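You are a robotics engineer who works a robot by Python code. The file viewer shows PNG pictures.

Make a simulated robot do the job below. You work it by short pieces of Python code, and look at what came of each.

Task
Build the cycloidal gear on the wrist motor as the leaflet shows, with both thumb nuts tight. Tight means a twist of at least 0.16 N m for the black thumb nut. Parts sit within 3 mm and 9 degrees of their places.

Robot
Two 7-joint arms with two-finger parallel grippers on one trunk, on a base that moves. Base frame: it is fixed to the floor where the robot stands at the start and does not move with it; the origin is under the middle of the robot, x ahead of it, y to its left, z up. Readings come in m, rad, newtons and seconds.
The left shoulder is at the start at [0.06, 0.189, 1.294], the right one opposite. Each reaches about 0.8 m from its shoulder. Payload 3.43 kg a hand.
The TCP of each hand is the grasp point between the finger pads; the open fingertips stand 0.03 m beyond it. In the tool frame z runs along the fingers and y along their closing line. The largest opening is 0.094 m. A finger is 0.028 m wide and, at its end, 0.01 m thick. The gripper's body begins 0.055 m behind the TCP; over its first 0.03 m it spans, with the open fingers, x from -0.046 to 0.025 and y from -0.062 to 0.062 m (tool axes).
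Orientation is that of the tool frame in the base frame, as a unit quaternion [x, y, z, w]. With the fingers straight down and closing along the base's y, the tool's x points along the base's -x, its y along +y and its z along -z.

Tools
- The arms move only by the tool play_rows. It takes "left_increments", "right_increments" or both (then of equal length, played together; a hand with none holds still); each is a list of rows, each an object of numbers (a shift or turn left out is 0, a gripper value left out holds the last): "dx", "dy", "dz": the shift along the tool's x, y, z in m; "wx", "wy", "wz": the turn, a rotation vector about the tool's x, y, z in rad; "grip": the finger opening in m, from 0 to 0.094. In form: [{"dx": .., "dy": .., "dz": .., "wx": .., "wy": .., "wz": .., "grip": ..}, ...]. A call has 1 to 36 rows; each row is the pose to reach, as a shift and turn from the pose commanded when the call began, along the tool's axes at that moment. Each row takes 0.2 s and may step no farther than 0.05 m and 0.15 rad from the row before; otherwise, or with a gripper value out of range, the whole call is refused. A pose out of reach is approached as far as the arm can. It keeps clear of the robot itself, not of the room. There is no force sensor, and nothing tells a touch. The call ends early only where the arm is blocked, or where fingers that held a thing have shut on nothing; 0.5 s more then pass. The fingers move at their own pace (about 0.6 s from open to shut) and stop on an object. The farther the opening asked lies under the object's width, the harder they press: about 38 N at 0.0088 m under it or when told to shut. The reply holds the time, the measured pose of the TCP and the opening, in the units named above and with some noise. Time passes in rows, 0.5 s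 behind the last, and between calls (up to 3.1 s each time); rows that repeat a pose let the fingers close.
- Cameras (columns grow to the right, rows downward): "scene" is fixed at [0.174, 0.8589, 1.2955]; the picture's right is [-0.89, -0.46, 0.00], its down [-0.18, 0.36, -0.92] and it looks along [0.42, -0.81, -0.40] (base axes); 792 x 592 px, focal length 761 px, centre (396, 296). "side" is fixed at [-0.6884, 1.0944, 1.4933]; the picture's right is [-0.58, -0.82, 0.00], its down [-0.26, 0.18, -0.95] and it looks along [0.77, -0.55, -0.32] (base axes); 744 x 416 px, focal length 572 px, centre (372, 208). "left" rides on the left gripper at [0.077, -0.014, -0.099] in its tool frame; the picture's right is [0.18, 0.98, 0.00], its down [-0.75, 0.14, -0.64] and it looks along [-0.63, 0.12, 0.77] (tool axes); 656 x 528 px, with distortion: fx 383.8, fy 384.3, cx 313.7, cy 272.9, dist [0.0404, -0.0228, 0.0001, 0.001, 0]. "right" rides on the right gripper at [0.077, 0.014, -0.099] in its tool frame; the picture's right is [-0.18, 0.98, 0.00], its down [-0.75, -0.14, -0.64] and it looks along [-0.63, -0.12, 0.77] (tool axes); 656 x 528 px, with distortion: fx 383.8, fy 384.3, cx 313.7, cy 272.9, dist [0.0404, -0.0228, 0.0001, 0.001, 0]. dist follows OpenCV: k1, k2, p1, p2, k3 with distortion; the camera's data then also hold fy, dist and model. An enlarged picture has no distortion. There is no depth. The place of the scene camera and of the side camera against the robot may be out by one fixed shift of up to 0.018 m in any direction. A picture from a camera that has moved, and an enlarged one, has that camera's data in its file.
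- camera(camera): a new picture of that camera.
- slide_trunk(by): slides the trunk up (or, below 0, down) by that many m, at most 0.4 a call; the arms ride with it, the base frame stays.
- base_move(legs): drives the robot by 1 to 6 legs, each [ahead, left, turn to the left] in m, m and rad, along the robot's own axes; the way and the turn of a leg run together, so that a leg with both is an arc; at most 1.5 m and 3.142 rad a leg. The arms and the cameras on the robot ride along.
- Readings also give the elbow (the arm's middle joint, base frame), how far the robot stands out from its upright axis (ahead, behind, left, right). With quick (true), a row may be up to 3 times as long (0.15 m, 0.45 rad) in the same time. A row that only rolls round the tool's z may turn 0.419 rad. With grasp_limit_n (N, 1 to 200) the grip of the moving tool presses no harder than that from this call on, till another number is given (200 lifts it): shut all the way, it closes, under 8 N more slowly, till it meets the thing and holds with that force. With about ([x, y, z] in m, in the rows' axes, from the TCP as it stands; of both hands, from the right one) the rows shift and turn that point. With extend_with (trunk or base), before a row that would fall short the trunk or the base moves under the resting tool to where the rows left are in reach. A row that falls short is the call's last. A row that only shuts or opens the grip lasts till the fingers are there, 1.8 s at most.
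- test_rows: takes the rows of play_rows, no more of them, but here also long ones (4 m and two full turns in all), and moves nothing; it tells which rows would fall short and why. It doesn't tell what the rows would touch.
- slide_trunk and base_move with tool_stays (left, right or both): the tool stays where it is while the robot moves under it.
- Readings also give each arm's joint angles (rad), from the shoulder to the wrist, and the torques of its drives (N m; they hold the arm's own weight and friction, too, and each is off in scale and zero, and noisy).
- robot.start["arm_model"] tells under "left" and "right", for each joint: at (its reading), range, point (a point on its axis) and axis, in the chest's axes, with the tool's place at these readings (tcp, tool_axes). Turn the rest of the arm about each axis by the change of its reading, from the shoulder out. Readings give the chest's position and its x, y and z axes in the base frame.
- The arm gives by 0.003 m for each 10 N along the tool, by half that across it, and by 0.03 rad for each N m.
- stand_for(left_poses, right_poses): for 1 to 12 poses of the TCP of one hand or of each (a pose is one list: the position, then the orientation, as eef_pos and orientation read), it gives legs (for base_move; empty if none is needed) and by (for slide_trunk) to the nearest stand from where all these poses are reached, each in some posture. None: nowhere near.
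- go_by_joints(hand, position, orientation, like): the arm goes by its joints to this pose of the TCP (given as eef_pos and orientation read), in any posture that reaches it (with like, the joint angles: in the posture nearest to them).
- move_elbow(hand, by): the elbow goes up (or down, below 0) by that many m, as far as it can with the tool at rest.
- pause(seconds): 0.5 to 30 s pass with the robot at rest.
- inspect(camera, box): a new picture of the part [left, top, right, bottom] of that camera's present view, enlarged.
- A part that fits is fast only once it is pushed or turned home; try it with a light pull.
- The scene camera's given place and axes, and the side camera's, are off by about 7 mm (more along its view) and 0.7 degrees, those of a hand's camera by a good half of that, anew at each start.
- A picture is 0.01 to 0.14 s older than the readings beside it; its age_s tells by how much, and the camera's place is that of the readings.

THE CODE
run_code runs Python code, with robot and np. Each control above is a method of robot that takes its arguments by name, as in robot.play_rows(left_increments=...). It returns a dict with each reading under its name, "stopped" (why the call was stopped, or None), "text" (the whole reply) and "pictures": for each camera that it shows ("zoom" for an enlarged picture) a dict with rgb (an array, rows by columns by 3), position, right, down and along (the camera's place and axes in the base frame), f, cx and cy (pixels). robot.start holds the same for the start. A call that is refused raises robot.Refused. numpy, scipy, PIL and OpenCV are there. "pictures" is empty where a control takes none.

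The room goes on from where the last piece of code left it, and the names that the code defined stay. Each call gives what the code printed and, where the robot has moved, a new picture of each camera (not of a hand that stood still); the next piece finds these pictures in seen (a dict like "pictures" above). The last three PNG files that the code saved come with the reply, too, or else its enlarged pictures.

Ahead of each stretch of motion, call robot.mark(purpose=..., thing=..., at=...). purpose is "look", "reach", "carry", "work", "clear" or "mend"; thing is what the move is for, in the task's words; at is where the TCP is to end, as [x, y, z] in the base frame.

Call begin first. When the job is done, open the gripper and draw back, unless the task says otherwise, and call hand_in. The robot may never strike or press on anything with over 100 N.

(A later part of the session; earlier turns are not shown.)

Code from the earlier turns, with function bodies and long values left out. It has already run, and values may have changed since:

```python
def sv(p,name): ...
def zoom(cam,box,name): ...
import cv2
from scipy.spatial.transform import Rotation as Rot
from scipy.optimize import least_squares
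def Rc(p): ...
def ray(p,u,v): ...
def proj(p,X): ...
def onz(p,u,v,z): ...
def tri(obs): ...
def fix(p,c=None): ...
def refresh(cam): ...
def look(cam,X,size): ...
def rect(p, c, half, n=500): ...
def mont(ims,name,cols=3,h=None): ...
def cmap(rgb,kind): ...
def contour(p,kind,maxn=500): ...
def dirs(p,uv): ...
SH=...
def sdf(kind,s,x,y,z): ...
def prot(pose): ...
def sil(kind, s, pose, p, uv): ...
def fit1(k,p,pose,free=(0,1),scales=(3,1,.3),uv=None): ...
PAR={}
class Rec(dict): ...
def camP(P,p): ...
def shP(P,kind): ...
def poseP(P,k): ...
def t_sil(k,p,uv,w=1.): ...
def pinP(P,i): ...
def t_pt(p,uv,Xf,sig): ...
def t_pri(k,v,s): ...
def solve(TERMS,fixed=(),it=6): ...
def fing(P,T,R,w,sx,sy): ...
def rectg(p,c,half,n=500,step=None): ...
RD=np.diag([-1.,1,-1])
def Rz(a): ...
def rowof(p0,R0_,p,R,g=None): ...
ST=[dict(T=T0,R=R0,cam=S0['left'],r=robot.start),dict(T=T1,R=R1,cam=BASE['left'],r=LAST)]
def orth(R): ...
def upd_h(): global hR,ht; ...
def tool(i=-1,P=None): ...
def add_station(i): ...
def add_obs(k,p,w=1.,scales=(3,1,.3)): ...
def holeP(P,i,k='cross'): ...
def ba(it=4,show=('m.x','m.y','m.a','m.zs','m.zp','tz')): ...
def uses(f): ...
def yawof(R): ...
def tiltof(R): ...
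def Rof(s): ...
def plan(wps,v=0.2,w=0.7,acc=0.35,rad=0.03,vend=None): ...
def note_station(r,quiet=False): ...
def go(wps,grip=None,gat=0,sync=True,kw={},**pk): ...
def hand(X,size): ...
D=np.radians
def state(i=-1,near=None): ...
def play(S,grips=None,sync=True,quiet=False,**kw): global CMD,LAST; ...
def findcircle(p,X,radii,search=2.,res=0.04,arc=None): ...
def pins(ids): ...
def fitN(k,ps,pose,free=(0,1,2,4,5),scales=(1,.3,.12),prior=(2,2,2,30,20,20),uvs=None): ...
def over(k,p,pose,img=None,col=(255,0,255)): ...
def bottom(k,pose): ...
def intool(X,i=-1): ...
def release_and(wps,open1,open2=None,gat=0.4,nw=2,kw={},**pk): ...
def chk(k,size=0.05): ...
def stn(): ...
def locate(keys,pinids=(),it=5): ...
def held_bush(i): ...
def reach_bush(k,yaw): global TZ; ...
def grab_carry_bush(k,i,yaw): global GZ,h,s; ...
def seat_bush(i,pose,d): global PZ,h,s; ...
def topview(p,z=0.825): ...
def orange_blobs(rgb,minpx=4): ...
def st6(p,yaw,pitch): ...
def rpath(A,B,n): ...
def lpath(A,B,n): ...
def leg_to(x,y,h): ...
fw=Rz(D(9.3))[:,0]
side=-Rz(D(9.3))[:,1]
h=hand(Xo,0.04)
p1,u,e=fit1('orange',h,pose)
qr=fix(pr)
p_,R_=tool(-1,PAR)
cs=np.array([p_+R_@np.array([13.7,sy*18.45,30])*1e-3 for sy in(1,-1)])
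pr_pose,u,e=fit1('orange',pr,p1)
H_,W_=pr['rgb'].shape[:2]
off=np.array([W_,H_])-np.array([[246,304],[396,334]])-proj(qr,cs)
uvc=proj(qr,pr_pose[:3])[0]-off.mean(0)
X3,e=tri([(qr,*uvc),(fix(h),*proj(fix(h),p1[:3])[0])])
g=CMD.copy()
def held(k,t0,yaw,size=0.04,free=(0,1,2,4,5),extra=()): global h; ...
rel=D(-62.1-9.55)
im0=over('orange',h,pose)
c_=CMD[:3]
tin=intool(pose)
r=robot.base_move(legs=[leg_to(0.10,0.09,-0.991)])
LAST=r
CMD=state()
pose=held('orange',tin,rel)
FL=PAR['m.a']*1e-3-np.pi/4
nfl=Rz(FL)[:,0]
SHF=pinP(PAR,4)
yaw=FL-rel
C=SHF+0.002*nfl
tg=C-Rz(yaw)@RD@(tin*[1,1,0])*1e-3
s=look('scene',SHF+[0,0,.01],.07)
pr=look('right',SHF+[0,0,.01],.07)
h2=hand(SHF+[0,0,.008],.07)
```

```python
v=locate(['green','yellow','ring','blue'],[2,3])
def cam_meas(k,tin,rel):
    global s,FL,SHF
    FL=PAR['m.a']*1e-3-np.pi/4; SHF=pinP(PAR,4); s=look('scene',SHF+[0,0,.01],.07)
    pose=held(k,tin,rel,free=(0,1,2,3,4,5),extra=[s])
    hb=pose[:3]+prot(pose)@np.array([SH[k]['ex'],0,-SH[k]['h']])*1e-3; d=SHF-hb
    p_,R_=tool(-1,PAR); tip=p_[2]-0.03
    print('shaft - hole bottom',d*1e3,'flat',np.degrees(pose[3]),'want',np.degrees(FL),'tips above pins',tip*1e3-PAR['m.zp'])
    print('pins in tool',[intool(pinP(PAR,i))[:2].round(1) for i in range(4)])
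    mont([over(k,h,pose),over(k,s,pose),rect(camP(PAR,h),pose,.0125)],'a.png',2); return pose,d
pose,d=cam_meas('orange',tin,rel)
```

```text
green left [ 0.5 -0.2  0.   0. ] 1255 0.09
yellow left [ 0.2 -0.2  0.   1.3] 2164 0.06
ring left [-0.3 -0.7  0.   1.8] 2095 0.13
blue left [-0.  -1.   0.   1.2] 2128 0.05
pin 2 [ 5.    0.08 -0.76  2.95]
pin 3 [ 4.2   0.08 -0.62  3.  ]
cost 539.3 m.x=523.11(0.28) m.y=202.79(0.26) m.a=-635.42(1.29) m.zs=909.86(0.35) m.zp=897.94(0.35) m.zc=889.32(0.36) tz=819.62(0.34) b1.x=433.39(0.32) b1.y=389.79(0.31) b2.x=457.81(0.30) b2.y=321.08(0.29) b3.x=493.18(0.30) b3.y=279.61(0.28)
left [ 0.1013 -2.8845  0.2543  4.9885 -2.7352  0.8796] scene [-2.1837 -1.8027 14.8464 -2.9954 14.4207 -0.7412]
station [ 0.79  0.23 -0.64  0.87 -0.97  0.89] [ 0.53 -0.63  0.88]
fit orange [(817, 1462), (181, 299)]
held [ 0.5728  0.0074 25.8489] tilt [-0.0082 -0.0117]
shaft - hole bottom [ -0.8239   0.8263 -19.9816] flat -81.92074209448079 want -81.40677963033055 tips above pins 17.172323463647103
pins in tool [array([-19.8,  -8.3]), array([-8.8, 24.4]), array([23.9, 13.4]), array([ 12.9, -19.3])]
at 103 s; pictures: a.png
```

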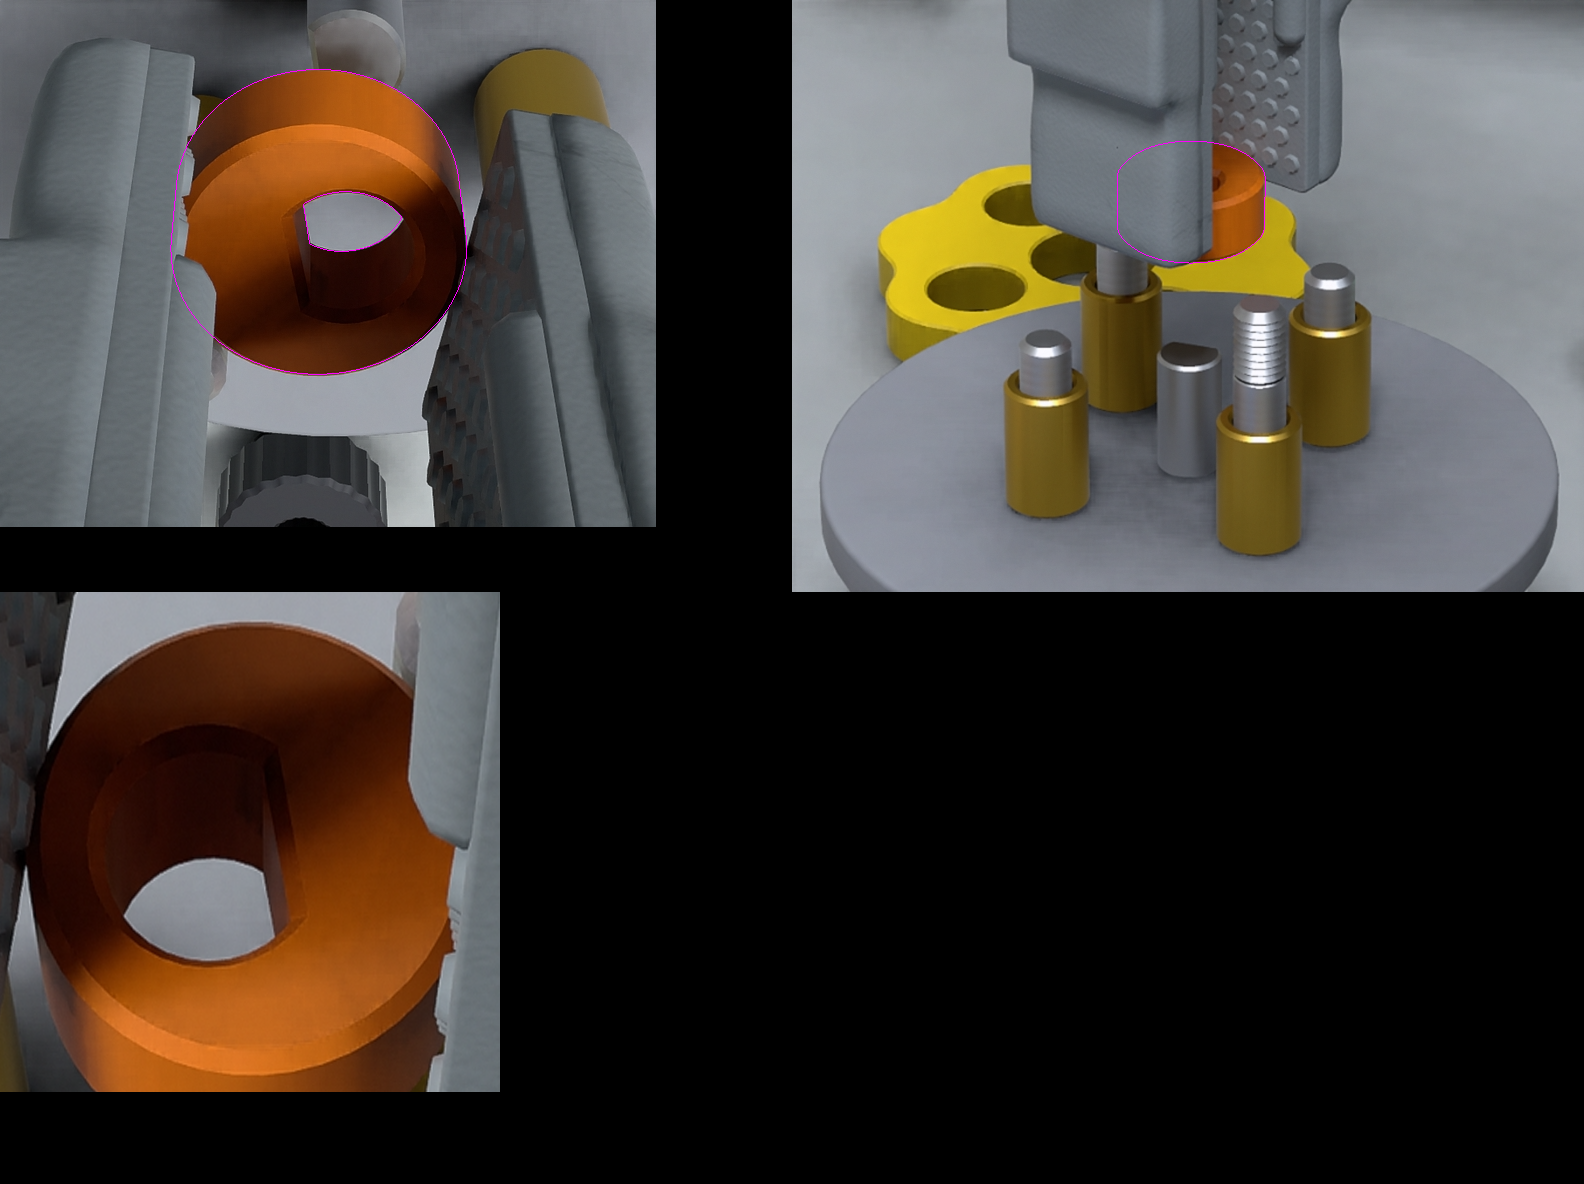

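```python
tin=intool(pose); tips=(tool(-1,PAR)[0][2]-0.03)-PAR['m.zp']*1e-3
a_=CMD.copy(); a_[:2]+=d[:2]; a_[2]-=0.004; g=a_.copy(); g[2]=CMD[2]-tips+0.0002
robot.mark(purpose='carry',thing='orange cam',at=list(g[:3]))
go([a_,g],v=0.03,acc=0.08,rad=0.003,sync=False)
v=locate(['green','yellow','ring','blue'],[2,3],it=4)
pose,d=cam_meas('orange',tin,rel)
```

```text
st33 t=103.8 at [523.1 199.9 928.3] yaw -9.97 err [-0.1 -1.5  1.  -3.1 -0.2 -2.8] eef-cam [-0.2  0.2  0.5] w 0.022 
   q [1.279, 0.538, 0.963, 1.789, -0.023, -0.154, -0.447] tau [0.09, -9.01, -5.29, 0.97, 0.35, 0.13, -0.4] chest z 1.2936
green left [-0.3 -0.2  0.   0. ] 1236 0.05
yellow left [-0.6 -0.2  0.   0.6] 2125 0.1
ring left [-0.9 -1.   0.   1.1] 1904 0.18
blue left [-0.6 -1.   0.   0.2] 1775 0.05
pin 2 [ 4.78 -0.48 -0.78  2.95]
pin 3 [ 2.18 -0.52 -0.66  2.95]
cost 556.5 m.x=523.09(0.27) m.y=202.72(0.25) m.a=-635.49(1.26) m.zs=909.86(0.34) m.zp=897.93(0.34) m.zc=889.31(0.36) tz=819.61(0.33) b1.x=433.38(0.32) b1.y=389.72(0.30) b2.x=457.79(0.30) b2.y=321.01(0.28) b3.x=493.16(0.29) b3.y=279.54(0.27)
left [ 0.1297 -2.869   0.2278  5.0098 -2.855   0.8936] scene [-2.162  -1.8009 14.9405 -2.9858 14.4467 -0.7744]
station [ 0.7   0.46 -0.29 -0.17 -0.71  0.23] [ 0.32 -1.1   1.03]
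fit orange [(600, 1489), (100, 394)]
held [ 0.5557 -0.0158 25.7359] tilt [ 0.0052 -0.0113]
shaft - hole bottom [ 0.1538  0.2707 -3.3106] flat -82.11489463259312 want -81.41065206601252 tips above pins 0.3673415097149473
pins in tool [array([-20.9,  -8.6]), array([-9.9, 24.1]), array([22.8, 13.1]), array([ 11.8, -19.6])]
at 104 s; pictures: scene, left, side, a.png
```

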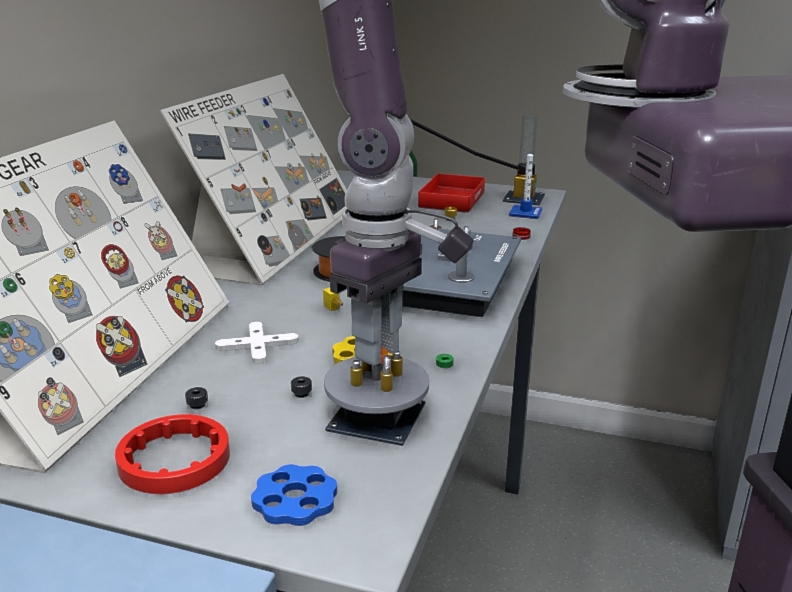

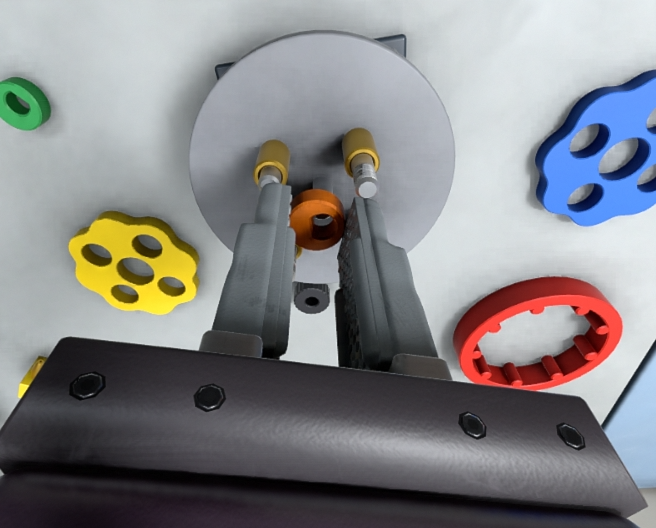

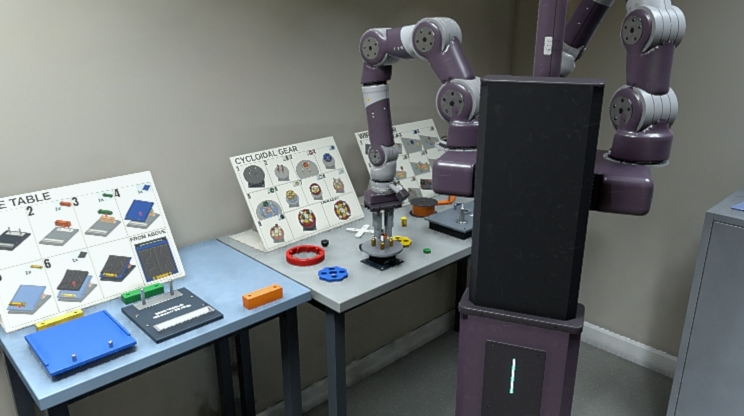

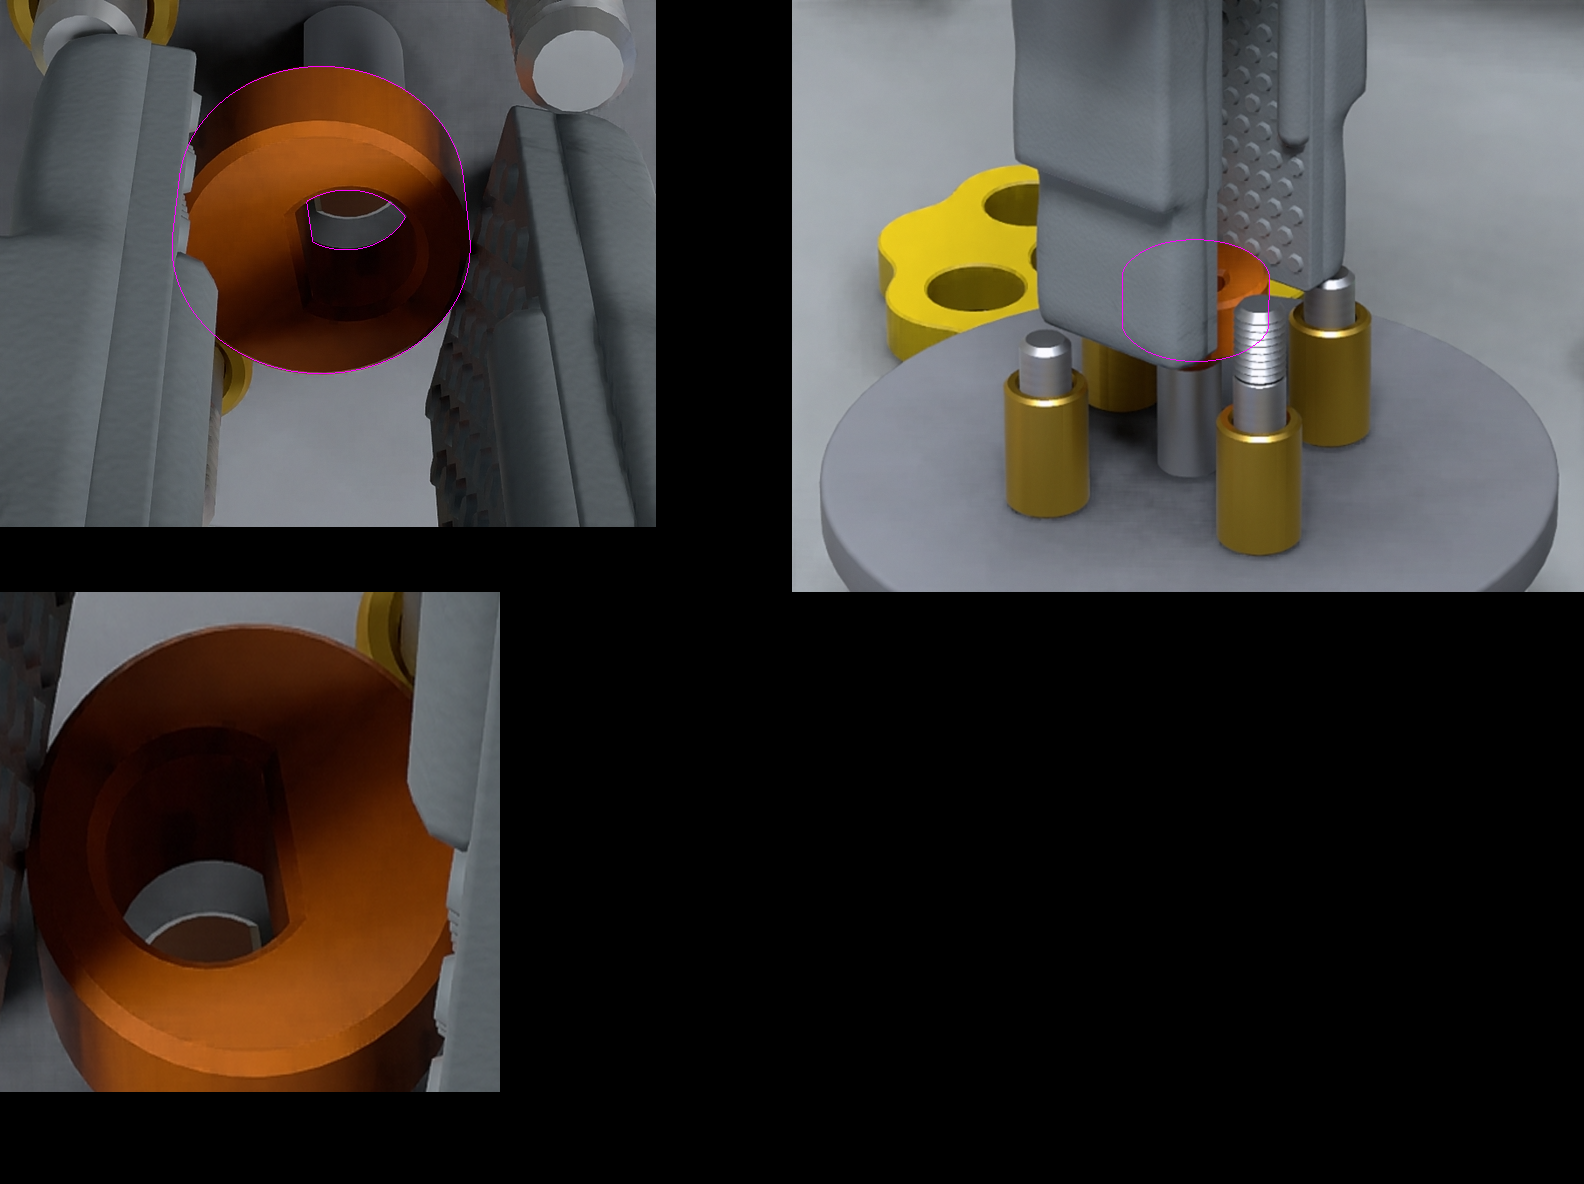

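```python
g=CMD.copy(); g[2]+=0.0006
play([g],sync=False)
v=locate(['green','yellow','blue'],[2],it=4)
pose,d=cam_meas('orange',tin,rel)
```

```text
st34 t=104.1 at [523.1 199.9 928.3] yaw -9.98 err [-0.1 -1.5  0.4 -3.2 -0.7 -4. ] eef-cam [-0.2  0.2  0.5] w 0.022 
   q [1.281, 0.538, 0.963, 1.791, -0.03, -0.154, -0.442] tau [-0.49, -9.16, -5.22, 0.79, 0.13, 0.07, -0.22] chest z 1.2935
green left [-0.3 -0.1  0.   0. ] 1233 0.04
yellow left [-0.7 -0.1  0.   0.8] 2125 0.11
blue left [-0.6 -0.9  0.   0.2] 1768 0.04
pin 2 [ 4.73 -0.48 -0.8   2.95]
cost 563.3 m.x=523.07(0.26) m.y=202.68(0.24) m.a=-635.48(1.26) m.zs=909.84(0.33) m.zp=897.91(0.33) m.zc=889.30(0.35) tz=819.60(0.33) b1.x=433.36(0.31) b1.y=389.67(0.28) b2.x=457.77(0.29) b2.y=320.97(0.26) b3.x=493.15(0.28) b3.y=279.50(0.25)
left [ 0.1599 -2.8641  0.2045  4.9668 -2.9786  0.9062] scene [-2.141  -1.8022 14.9947 -2.9912 14.4605 -0.7875]
station [ 0.71  0.4  -0.34 -0.64 -0.9   0.2 ] [ 0.22 -1.09  0.44]
fit orange [(644, 1621), (98, 394)]
held [ 0.5186  0.0235 25.7712] tilt [ 0.002  -0.0114]
shaft - hole bottom [ 0.1657  0.2368 -3.2913] flat -82.03468756046148 want -81.41060671336396 tips above pins 0.3931464796447699
pins in tool [array([-21. ,  -8.6]), array([-9.9, 24.1]), array([22.7, 13.1]), array([ 11.8, -19.6])]
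at 104 s; pictures: scene, side, a.png
```

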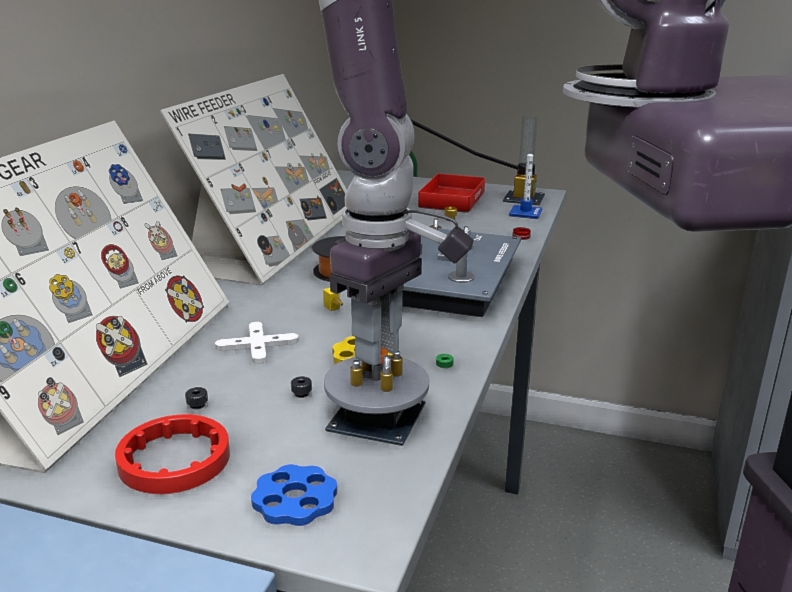

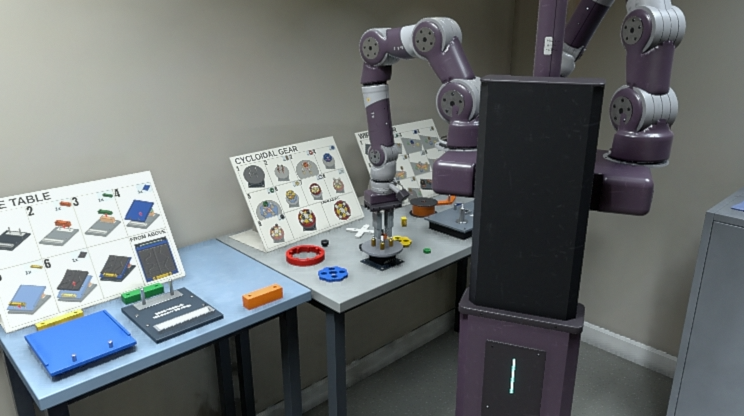

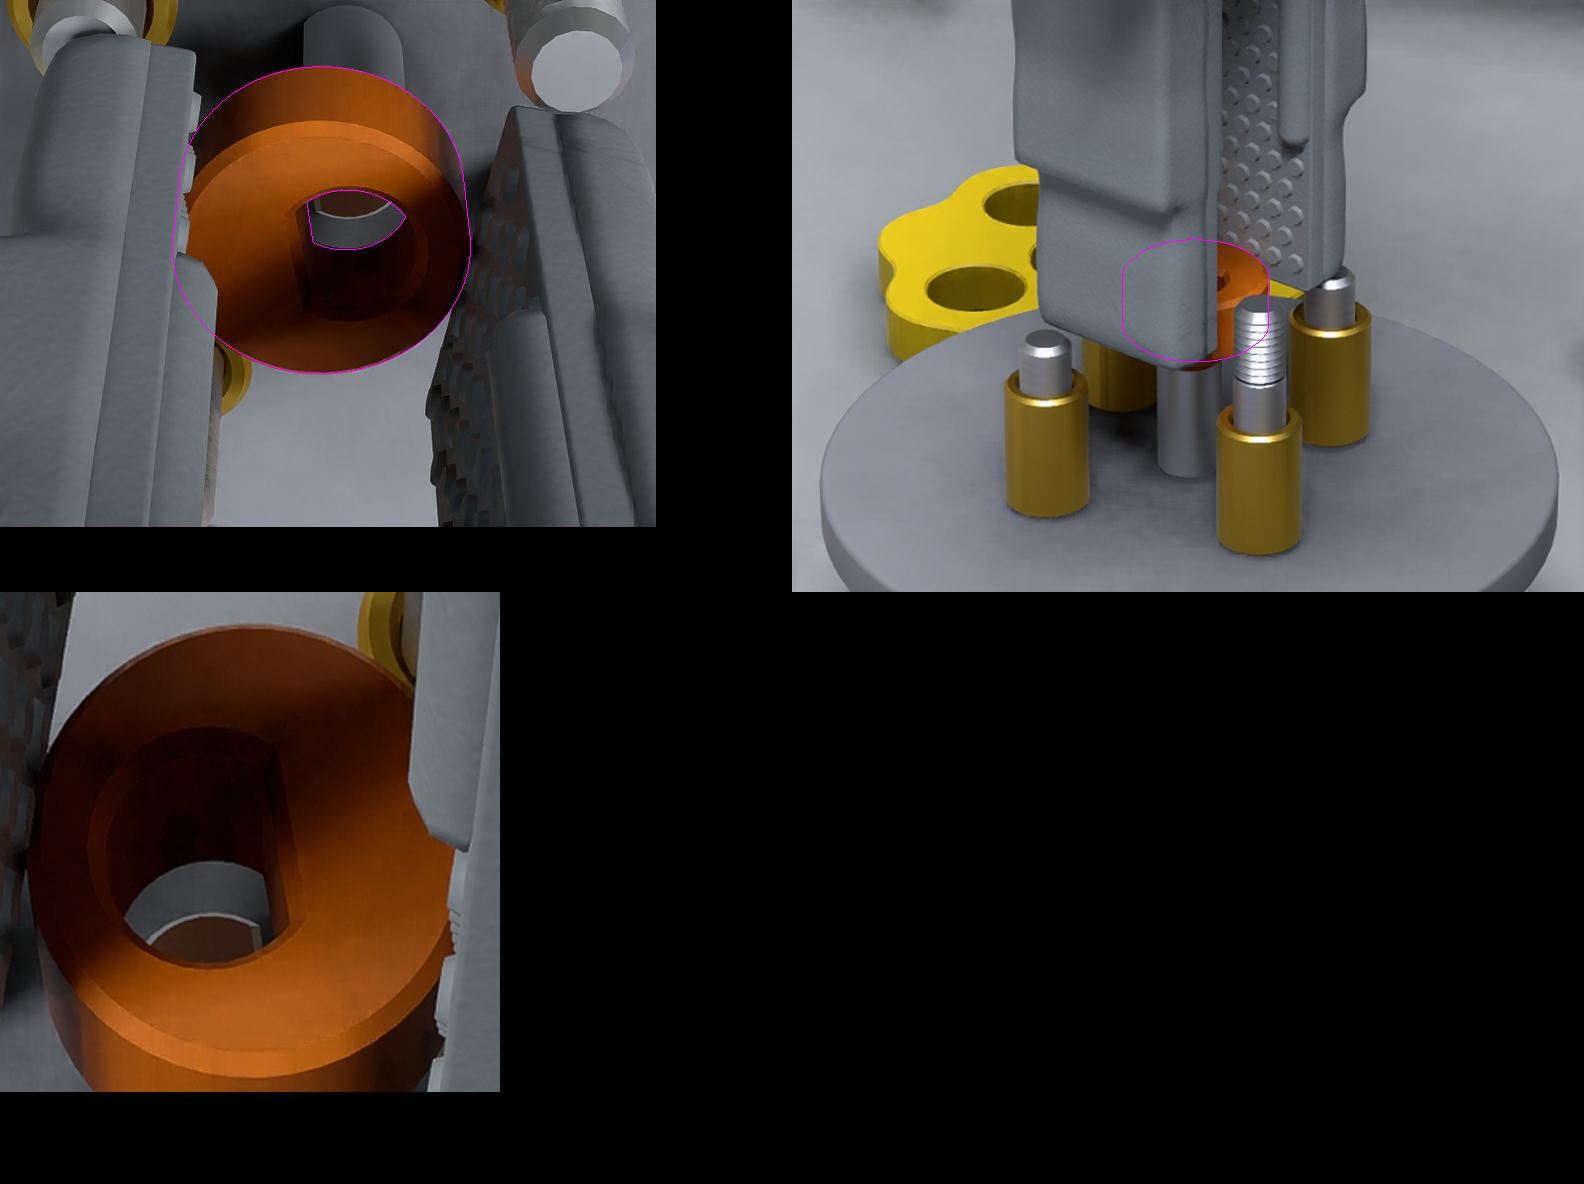

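```python
robot.mark(purpose='clear',thing='orange cam',at=list(CMD[:3]))
play([CMD.copy()],{0:0.027},sync=False)
PZ=PAR['m.zs']*1e-3-0.0401
h=hand(SHF-[0,0,.008],.05); s=look('scene',SHF-[0,0,.005],.07)
ex=np.r_[SHF[:2]+0.002*nfl[:2],PZ+.01,FL]
mont([over('orange',h,ex),over('orange',s,ex)],'a.png',2)
```

```text
st35 t=104.9 at [523.5 200.2 928.5] yaw -9.68 err [ 0.3 -1.3  0.6  2.   1.4  0.8] eef-cam [-0.9 -0.2  0.5] w 0.0272 
   q [1.276, 0.536, 0.965, 1.789, 0.002, -0.148, -0.461] tau [-0.79, -10.03, -5.95, 0.39, 0.19, 0.05, -0.32] chest z 1.2941
at 105 s; pictures: scene, left, side, a.png
```

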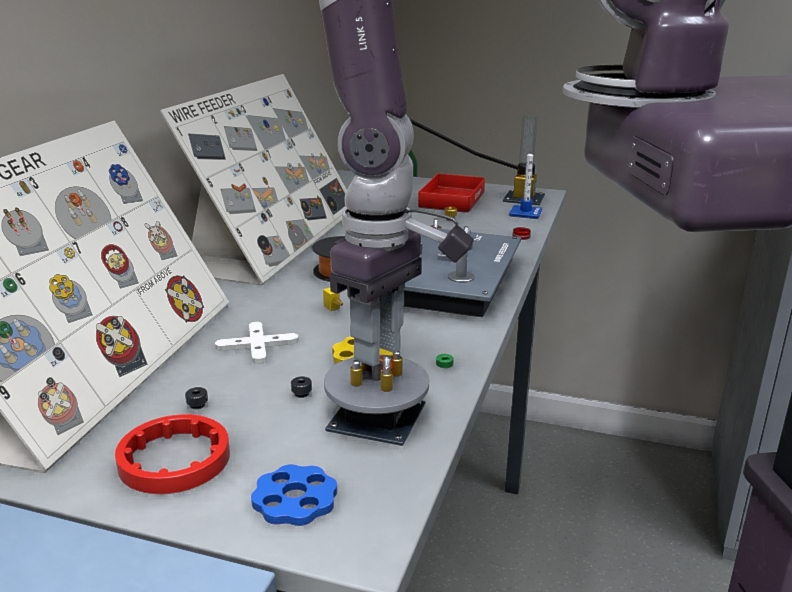

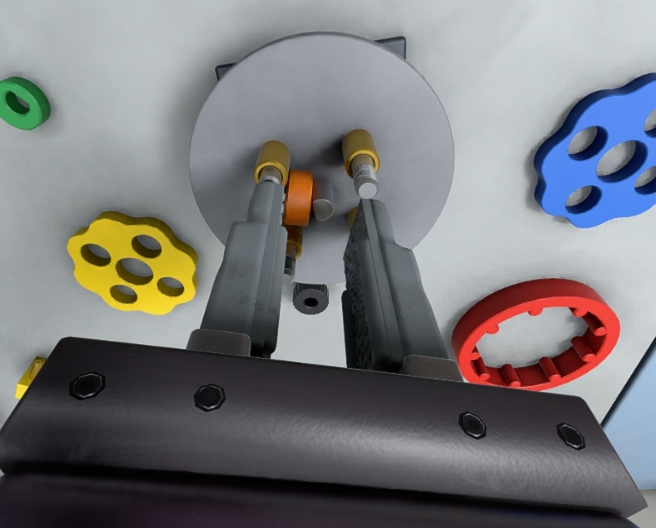

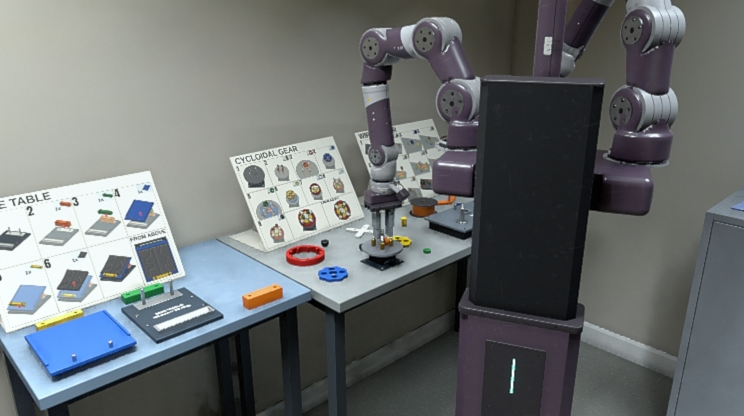

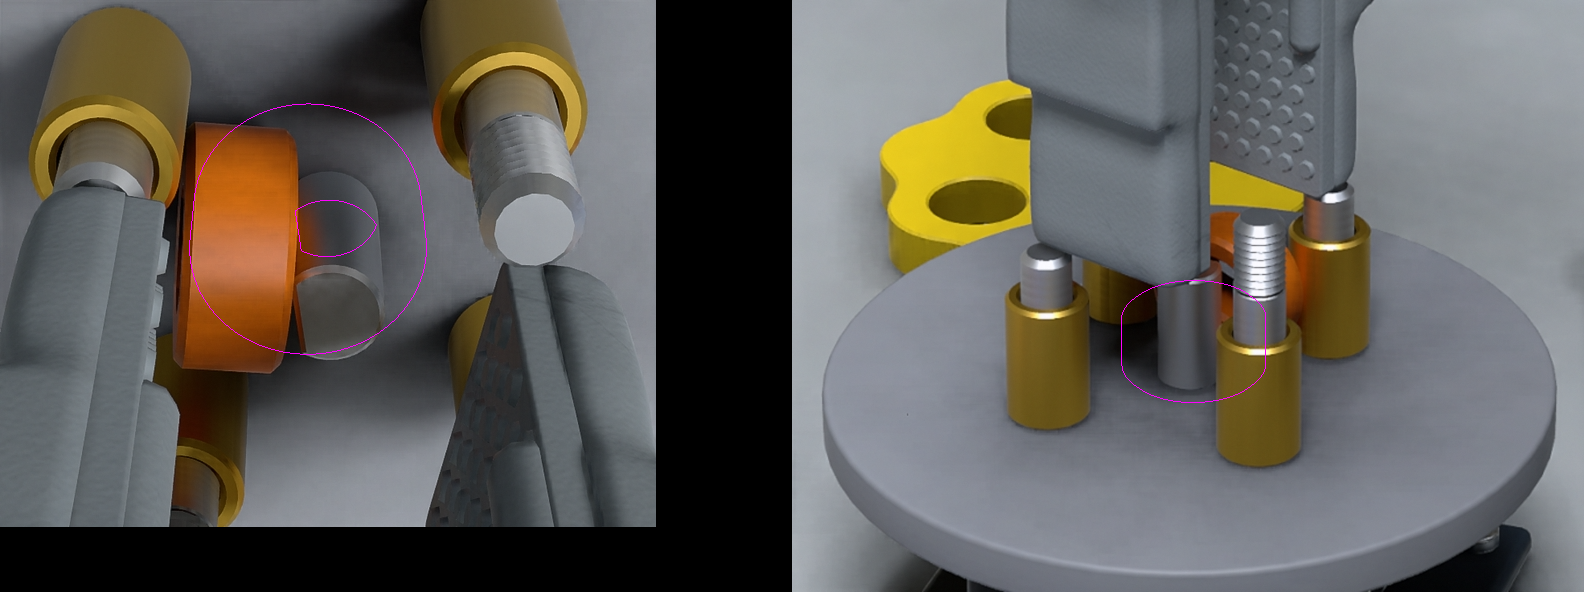

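```python
refresh('right'); Xc=np.r_[SHF[:2]+0.0083*nfl[:2],PZ+.0113]
v=locate(['green','yellow','blue'],[2],it=3)
h=hand(Xc,.04); s=look('scene',Xc,.05); pr=look('right',Xc,.05); sd_=look('side',Xc,.05)
def up(p,X,half,k=3):
    u,v_=proj(fix(p),X)[0].astype(int); return cv2.resize(p['rgb'][max(0,v_-half):v_+half,max(0,u-half):u+half],None,fx=k,fy=k,interpolation=cv2.INTER_CUBIC)
def gam(im,g=0.65): return (255*(im/255.)**g).astype(np.uint8)
mont([gam(h['rgb']),gam(up(s,Xc,110)),gam(up(pr,Xc,110)[::-1,::-1]),gam(up(sd_,Xc,55,6))],'a.png',2)
```

```text
green left [1.  0.3 0.  0. ] 1244 0.05
yellow left [ 0.8  0.1  0.  -0.7] 2132 0.06
blue left [ 1.2 -0.3  0.  -1.5] 1796 0.05
pin 2 [4.57 1.1  0.02 2.95]
cost 575.2 m.x=523.10(0.26) m.y=202.68(0.24) m.a=-635.53(1.25) m.zs=909.85(0.33) m.zp=897.91(0.33) m.zc=889.30(0.34) tz=819.60(0.32) b1.x=433.39(0.30) b1.y=389.68(0.29) b2.x=457.80(0.28) b2.y=320.97(0.27) b3.x=493.18(0.28) b3.y=279.50(0.26)
left [ 0.1474 -2.8816  0.147   4.9783 -2.9413  0.8901] scene [-2.1835 -1.8092 14.9902 -2.9921 14.481  -0.7764]
station [-0.14 -0.59 -1.    0.32  0.82 -0.52] [ 0.   -1.16  0.55]
at 105 s; pictures: a.png
```

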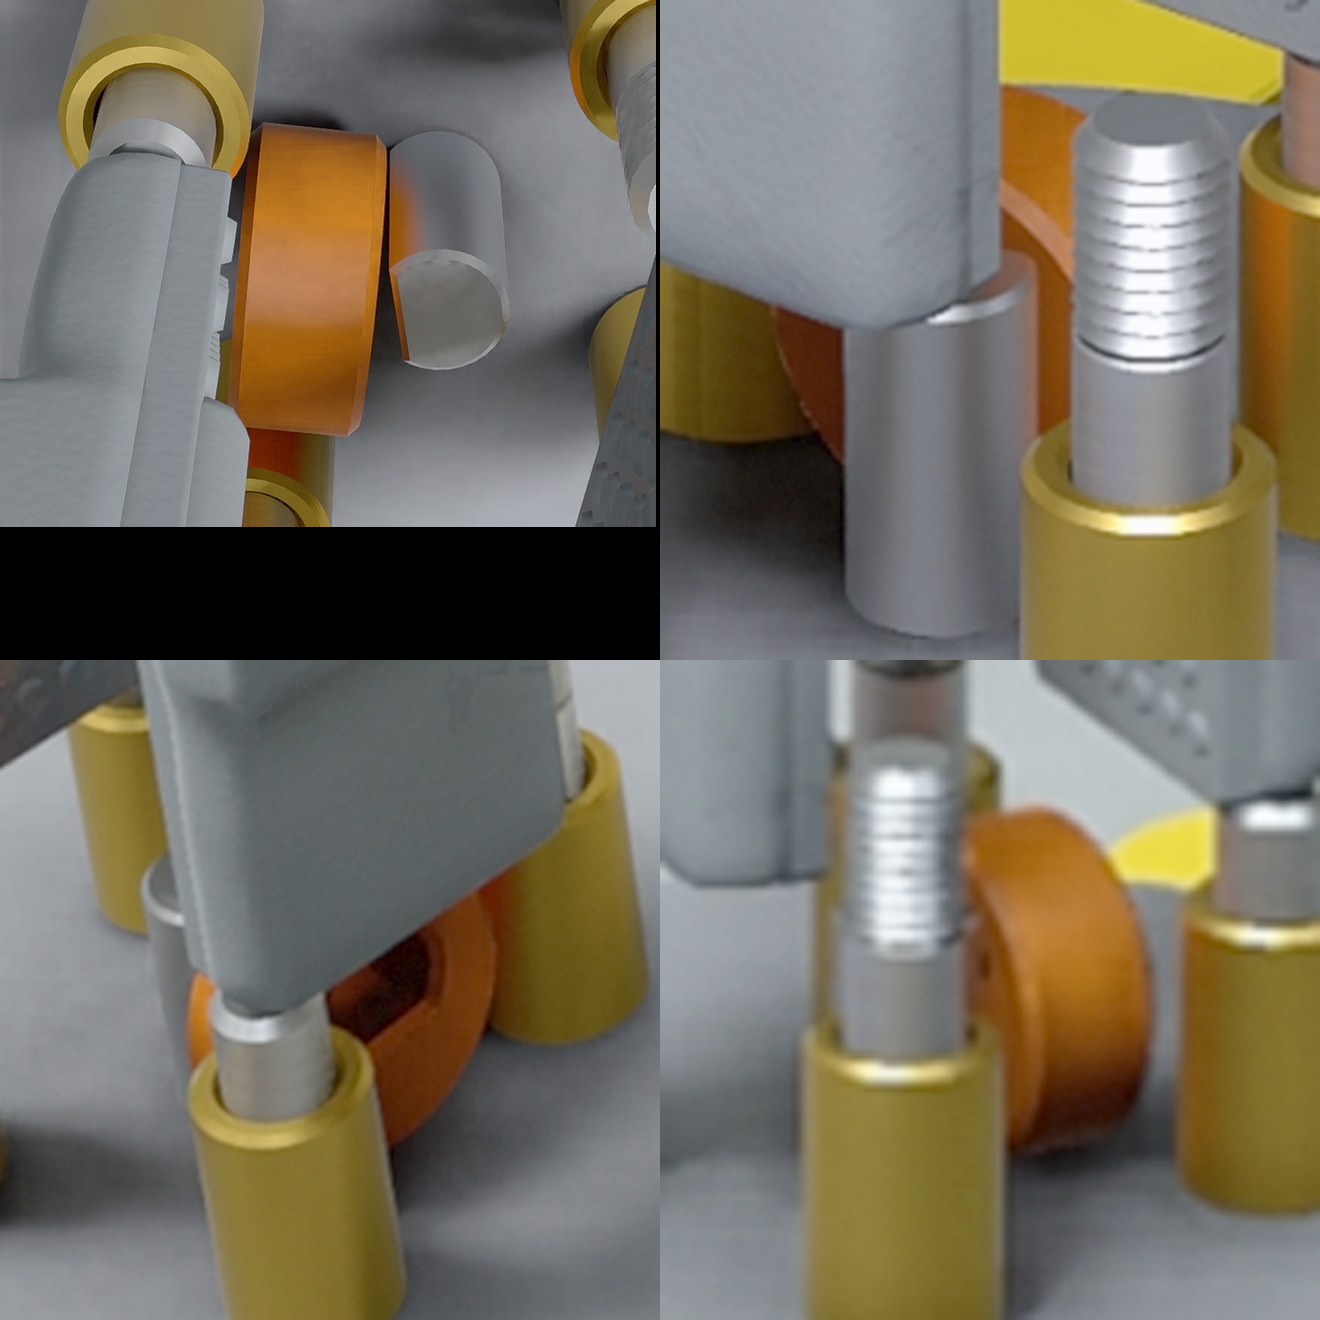

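```python
def edge_pose(c,az,lean=0,roll=0):
    # c: centre; az: direction of the top face normal; flat side down
    R=Rz(az)@Rot.from_rotvec([0,np.pi/2+lean,0]).as_matrix()@Rz(roll); w=np.cross([0,0,1],R[:,2]); w=w/np.linalg.norm(w)*np.arccos(R[2,2])
    M=Rot.from_rotvec(w).as_matrix().T@R
    return np.r_[c+R[:,2]*0.005,np.arctan2(M[1,0],M[0,0]),w[:2]]
def fit_edge(ps,c,az,zfree=True):
    qs=[camP(PAR,p) for p in ps]; uvs=[contour(p,'orange') for p in ps]; x=np.r_[c*1e3,az*100,0.]
    for sc in(1.5,.5,.15):
        P_=lambda x: edge_pose(x[:3]*1e-3,x[3]/100,x[4]/100)
        us=[uv[np.abs(sil2(P_(x),q,uv))<max(3*sc,.6)][::2] for q,uv in zip(qs,uvs)]
        x=least_squares(lambda x: np.r_[np.concatenate([sil2(P_(x),q,u) for q,u in zip(qs,us)]),(x[2]-c[2]*1e3)*.2,x[4]*.05],x,loss='cauchy',f_scale=sc).x
    print([len(u) for u in us]); return x
def sil2(pose,q,uv):
    R=prot(pose); o=(q['position']-pose[:3])@R*1000; d=dirs(q,uv)@R; d/=np.linalg.norm(d,axis=1)[:,None]
    t=((np.array([0,0,-5])-o)@d.T)[:,None]+np.linspace(-14,14,113)[None]; X=o+t[...,None]*d[:,None]
    a_=np.hypot(X[...,0],X[...,1])-11.3; b_=np.abs(X[...,2]+5)-5
    return np.maximum(np.maximum(a_,b_),(a_+b_+.85)*.707).min(1)
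xe=fit_edge([h,s],Xc,D(-94)); az=xe[3]/100; ce=xe[:3]*1e-3
print('centre',xe[:3],'above plate',xe[2]-PZ*1e3,'az',np.degrees(az),'lean',np.degrees(xe[4]/100))
def over2(p,pose):
    q=camP(PAR,p); im=gam(p['rgb']).copy(); H,W=im.shape[:2]; uu,vv=np.meshgrid(np.arange(0,W,4)+2.,np.arange(0,H,4)+2.)
    f=sil2(pose,q,np.stack([uu.ravel(),vv.ravel()],1)).reshape(uu.shape); m=(cv2.resize(f.astype(np.float32),None,fx=4,fy=4)[:H,:W]<0).astype(np.uint8)
    im[(cv2.dilate(m,np.ones((2,2),np.uint8))-m)>0]=(255,0,255); return im
ep=edge_pose(ce,az,xe[4]/100); mont([over2(h,ep),over2(s,ep)],'a.png',2)
nv=Rz(az)[:,0]; tv=Rz(az)[:,1]
loc=lambda X: np.array([(X-ce)@nv,(X-ce)@tv,X[2]-PZ])*1e3
OB=[loc(pinP(PAR,i)) for i in range(5)]; print(np.round(OB,1))
def clearance(th,c,hc,gap=16):
    # finger outline in (t,z); corner at (c,hc), leaning toward +t
    s_=np.linspace(0,1,80)[:,None]; K=np.array([c,hc]); up_=np.array([np.sin(th),np.cos(th)]); ac=np.array([-np.cos(th),np.sin(th)])
    pts=np.r_[K+s_*40*up_,K+s_*28*ac,K+28*ac+s_*30*up_]; out=[]
    for i,(n0,t0,z0) in enumerate(OB):
        for r_,zt in ([(4,z0),(6.5,21)] if i<4 else [(5,z0)]):
            dn=min(max(5-n0,n0-gap/2-10,0),max(n0+5,-gap/2-10-n0,0))
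            dr=np.hypot(dn,pts[:,0]-t0)-r_; dz=pts[:,1]-zt
            out.append((np.hypot(np.maximum(dr,0),np.maximum(dz,0))+np.minimum(np.maximum(dr,dz),0)).min())
    return np.array(out)
def area(th,c,hc,R=10.45):
    t,z=np.meshgrid(np.arange(-10,10,.1),np.arange(17,23,.1)); a_=(t-c)*np.sin(th)+(z-hc)*np.cos(th); b_=-(t-c)*np.cos(th)+(z-hc)*np.sin(th)
    return ((a_>0)&(b_>0)&(np.hypot(t,z-11.3)<R)).sum()*.01
for th in(20,25,28,31,35,40,45):
    best=(0,)
    for c_ in np.arange(-6,7,.5):
        for hc in np.arange(19,23,.1):
            if clearance(D(th),c_,hc).min()>0.3:
                A_=area(D(th),c_,hc)
                if A_>best[0]: best=(A_,c_,round(hc,1),clearance(D(th),c_,hc).round(1))
                break
    print(th,best)
```

```text
[457, 44]
centre [525.317  192.4918 881.0182] above plate 11.274775006426353 az -96.4630526931507 lean -1.1255103295380293
[[  2.3  17.8  40.1]
 [-31.    8.8  28.2]
 [-22.1 -24.5  40.1]
 [ 11.3 -15.5  28.2]
 [ -9.9  -3.3  19.6]]
20 (0,)
25 (0,)
28 (np.float64(0.9), np.float64(3.5), np.float64(20.5), array([ 0.7,  6.9,  9.1,  7.4,  1.2, 10. ,  0.3,  5.4,  1.7]))
31 (np.float64(1.84), np.float64(2.5), np.float64(20.3), array([ 0.3,  7.4,  9.1,  7.6,  1.1, 10.3,  0.5,  5.3,  1.1]))
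35 (np.float64(2.77), np.float64(0.5), np.float64(20.1), array([ 0.3,  8.6,  9.2,  8.2,  0.6, 10.3,  0.3,  4.7,  0.5]))
40 (np.float64(0.29), np.float64(-1.5), np.float64(21.1), array([ 0.3, 10.1,  9.5,  9.2,  0.4, 11.1,  1.1,  4.9,  1.5]))
45 (0,)
at 105 s; pictures: a.png
```

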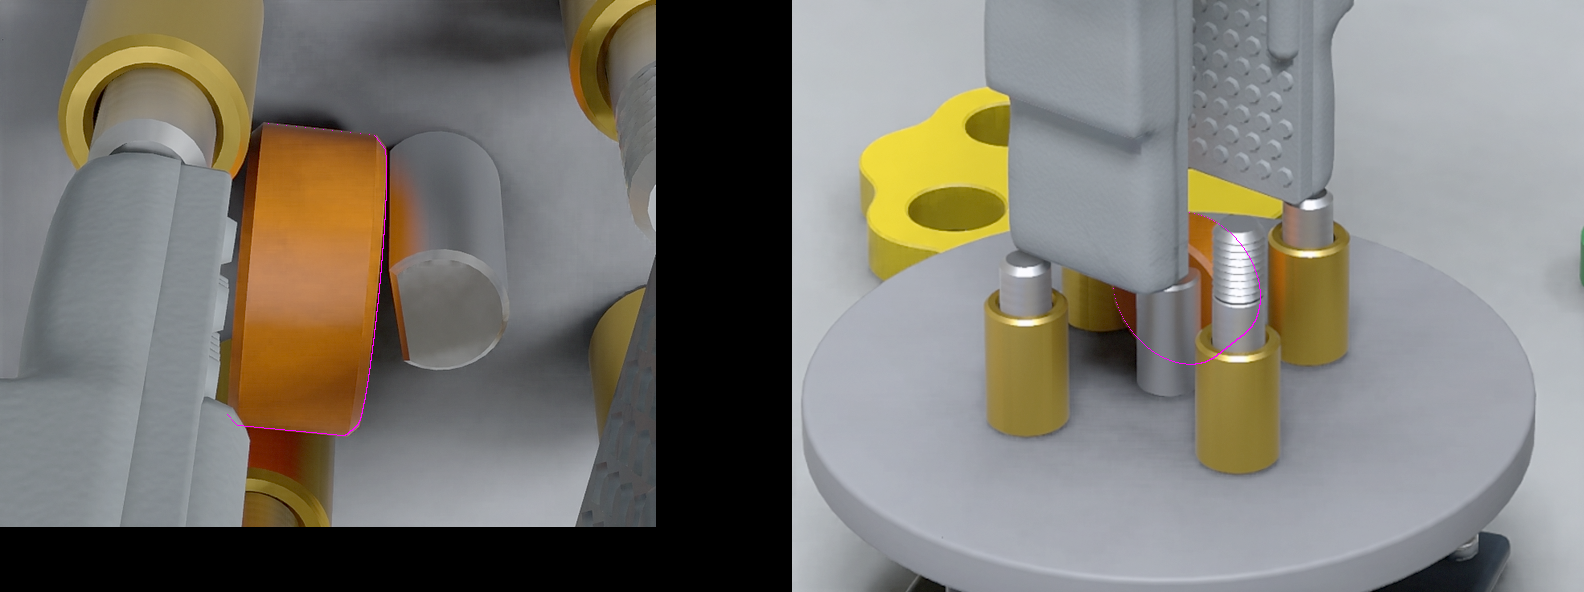

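```python
az=D(-102.5); nv=Rz(az)[:,0]; tv=-Rz(az)[:,1]   # +t now toward the robot
OB=[loc(pinP(PAR,i)) for i in range(5)]; print(np.round(OB,1))
def tool_for(th,c,hc):
    s_=st6([0,0,0],az+np.pi/2,th); K=np.r_[(ce+tv*c*1e-3)[:2],PZ+hc*1e-3]; s_[:3]=K-Rof(s_)@np.array([.014,0,.03]); return s_
for th in(10,14,18,22,26,30):
    best=(0,)
    for c_ in np.arange(-8,7,.5):
        for hc in np.arange(14,23,.2):
            cl=clearance(D(th),c_,hc)
            if cl[1:].min()>0.5:
                A_=area(D(th),c_,hc)
                if A_>best[0]: best=(A_,c_,round(hc,1),cl.round(1))
                break
    g=tool_for(D(th),best[1],best[2]); up1=CMD.copy(); up1[2]+=.025; g2=g.copy(); g2[2]+=.03
    print(th,best,robot.test_rows(left_increments=[rowof(CMD[:3],Rof(CMD),s_[:3],Rof(s_)) for s_ in(up1,g2,g)])['text'])
```

```text
[[  0.4 -18.   40.1]
 [-31.8  -5.5  28.2]
 [-19.4  26.7  40.1]
 [ 12.9  14.3  28.2]
 [ -9.5   4.4  19.6]]
10 (np.float64(5.39), np.float64(3.0), np.float64(20.2), array([ 0.6,  2. ,  9.8,  7.3, 16. , 16.8,  5.8,  4.6,  0.6])) every row is in reach
14 (np.float64(9.28), np.float64(-1.5), np.float64(18.6), array([ 0.6,  0.5,  9.8,  7.3, 18.3, 20.5,  9.1,  8.4,  0.6])) every row is in reach
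18 (np.float64(11.21), np.float64(-2.0), np.float64(18.0), array([ 0.6,  0.6,  9.8,  7.3, 16.7, 20.2,  8.5,  8.4,  0.8])) every row is in reach
22 (np.float64(14.67), np.float64(-2.5), np.float64(17.2), array([ 0.6,  0.5,  9.8,  7.3, 14.8, 19.7,  7.7,  8.1,  0.9])) every row is in reach
26 (np.float64(17.37), np.float64(-2.5), np.float64(16.8), array([ 0.6,  0.9,  9.8,  7.3, 12.5, 18.6,  6.5,  7.4,  0.5])) every row is in reach
30 (np.float64(19.52), np.float64(-3.5), np.float64(16.0), array([ 0.6,  0.5,  9.8,  7.3, 10.7, 18.1,  5.8,  7.3,  0.7])) every row is in reach
at 105 s; pictures: scene, side
```

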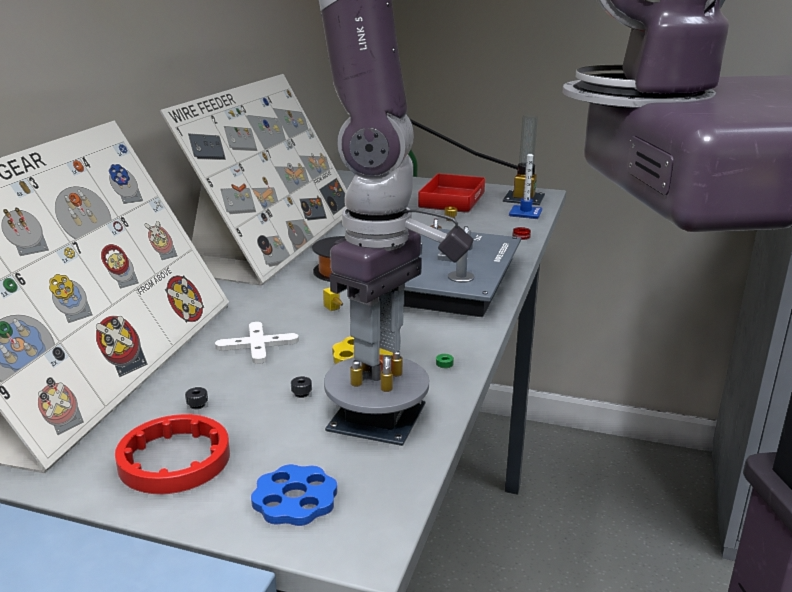

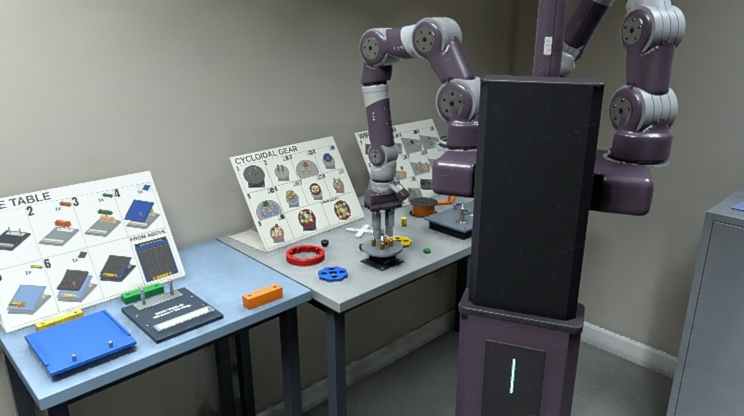

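```python
TH=D(24); gE=tool_for(TH,-2.5,17.8); print(clearance(TH,-2.5,17.8).round(1))
robot.mark(purpose='mend',thing='orange cam',at=list(gE[:3]))
up1=CMD.copy(); up1[2]+=.022; g2=gE.copy(); g2[2]+=.032; g3=gE.copy(); g3[2]+=.009
go([up1,g2,g3],grip=0.017,gat=0.3,rad=0.007,v=0.05,w=0.35,acc=0.1)
Xc=ce; h=hand(Xc+[0,0,.01],.06); s=look('scene',Xc+[0,0,.01],.06); refresh('right'); pr=look('right',Xc,.05)
v=locate(['green','yellow','blue'],[2,3],it=4)
def corner():
    p_,R_=tool(-1,PAR); return loc(p_+R_@np.array([.014,0,.03]))
print('corner n,t,z',corner())
mont([gam(h['rgb']),s,pr['rgb'][::-1,::-1],v],'a.png',2)
```

```text
[ 0.6  1.4  9.8  7.3 14.  19.5  7.4  8.1  1. ]
st36 t=108.0 at [529.3 190.3 928.6] yaw -12.48 err [ 0.9 -1.5 -1.   0.4 -2.7 -0.8] eef-cam [-0.7 -1.1  0.6] w 0.018 
   q [1.457, 0.517, 1.147, 1.843, -0.398, -0.737, -0.34] tau [-0.72, -9.3, -4.8, 1.3, 0.07, -0.45, -0.3] chest z 1.2942
green left [-0.1  1.8  0.   0. ] 720 0.04
yellow left [-0.9  1.6  0.   0.8] 1858 0.33
blue left [-0.5 -1.1  0.  -3.5] 304 0.05
pin 2 [ 3.61 -1.   -0.16  2.9 ]
pin 3 [ 3.6  -0.92  0.6   2.9 ]
cost 589.3 m.x=523.16(0.25) m.y=202.67(0.23) m.a=-635.61(1.25) m.zs=909.82(0.31) m.zp=897.86(0.31) m.zc=889.26(0.33) tz=819.56(0.31) b1.x=433.46(0.30) b1.y=389.68(0.28) b2.x=457.87(0.28) b2.y=320.96(0.26) b3.x=493.24(0.27) b3.y=279.50(0.26)
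left [ 0.094  -2.8576  0.0887  5.0253 -3.0122  0.9247] scene [-2.2515 -1.7905 15.0413 -2.9873 14.5096 -0.7274]
station [-0.3   1.08 -1.5  -0.07 -0.35 -0.08] [ 0.48 -0.2   0.33]
corner n,t,z [ 0.5024 -3.3842 26.8722]
at 108 s; pictures: scene, left, side, a.png
```

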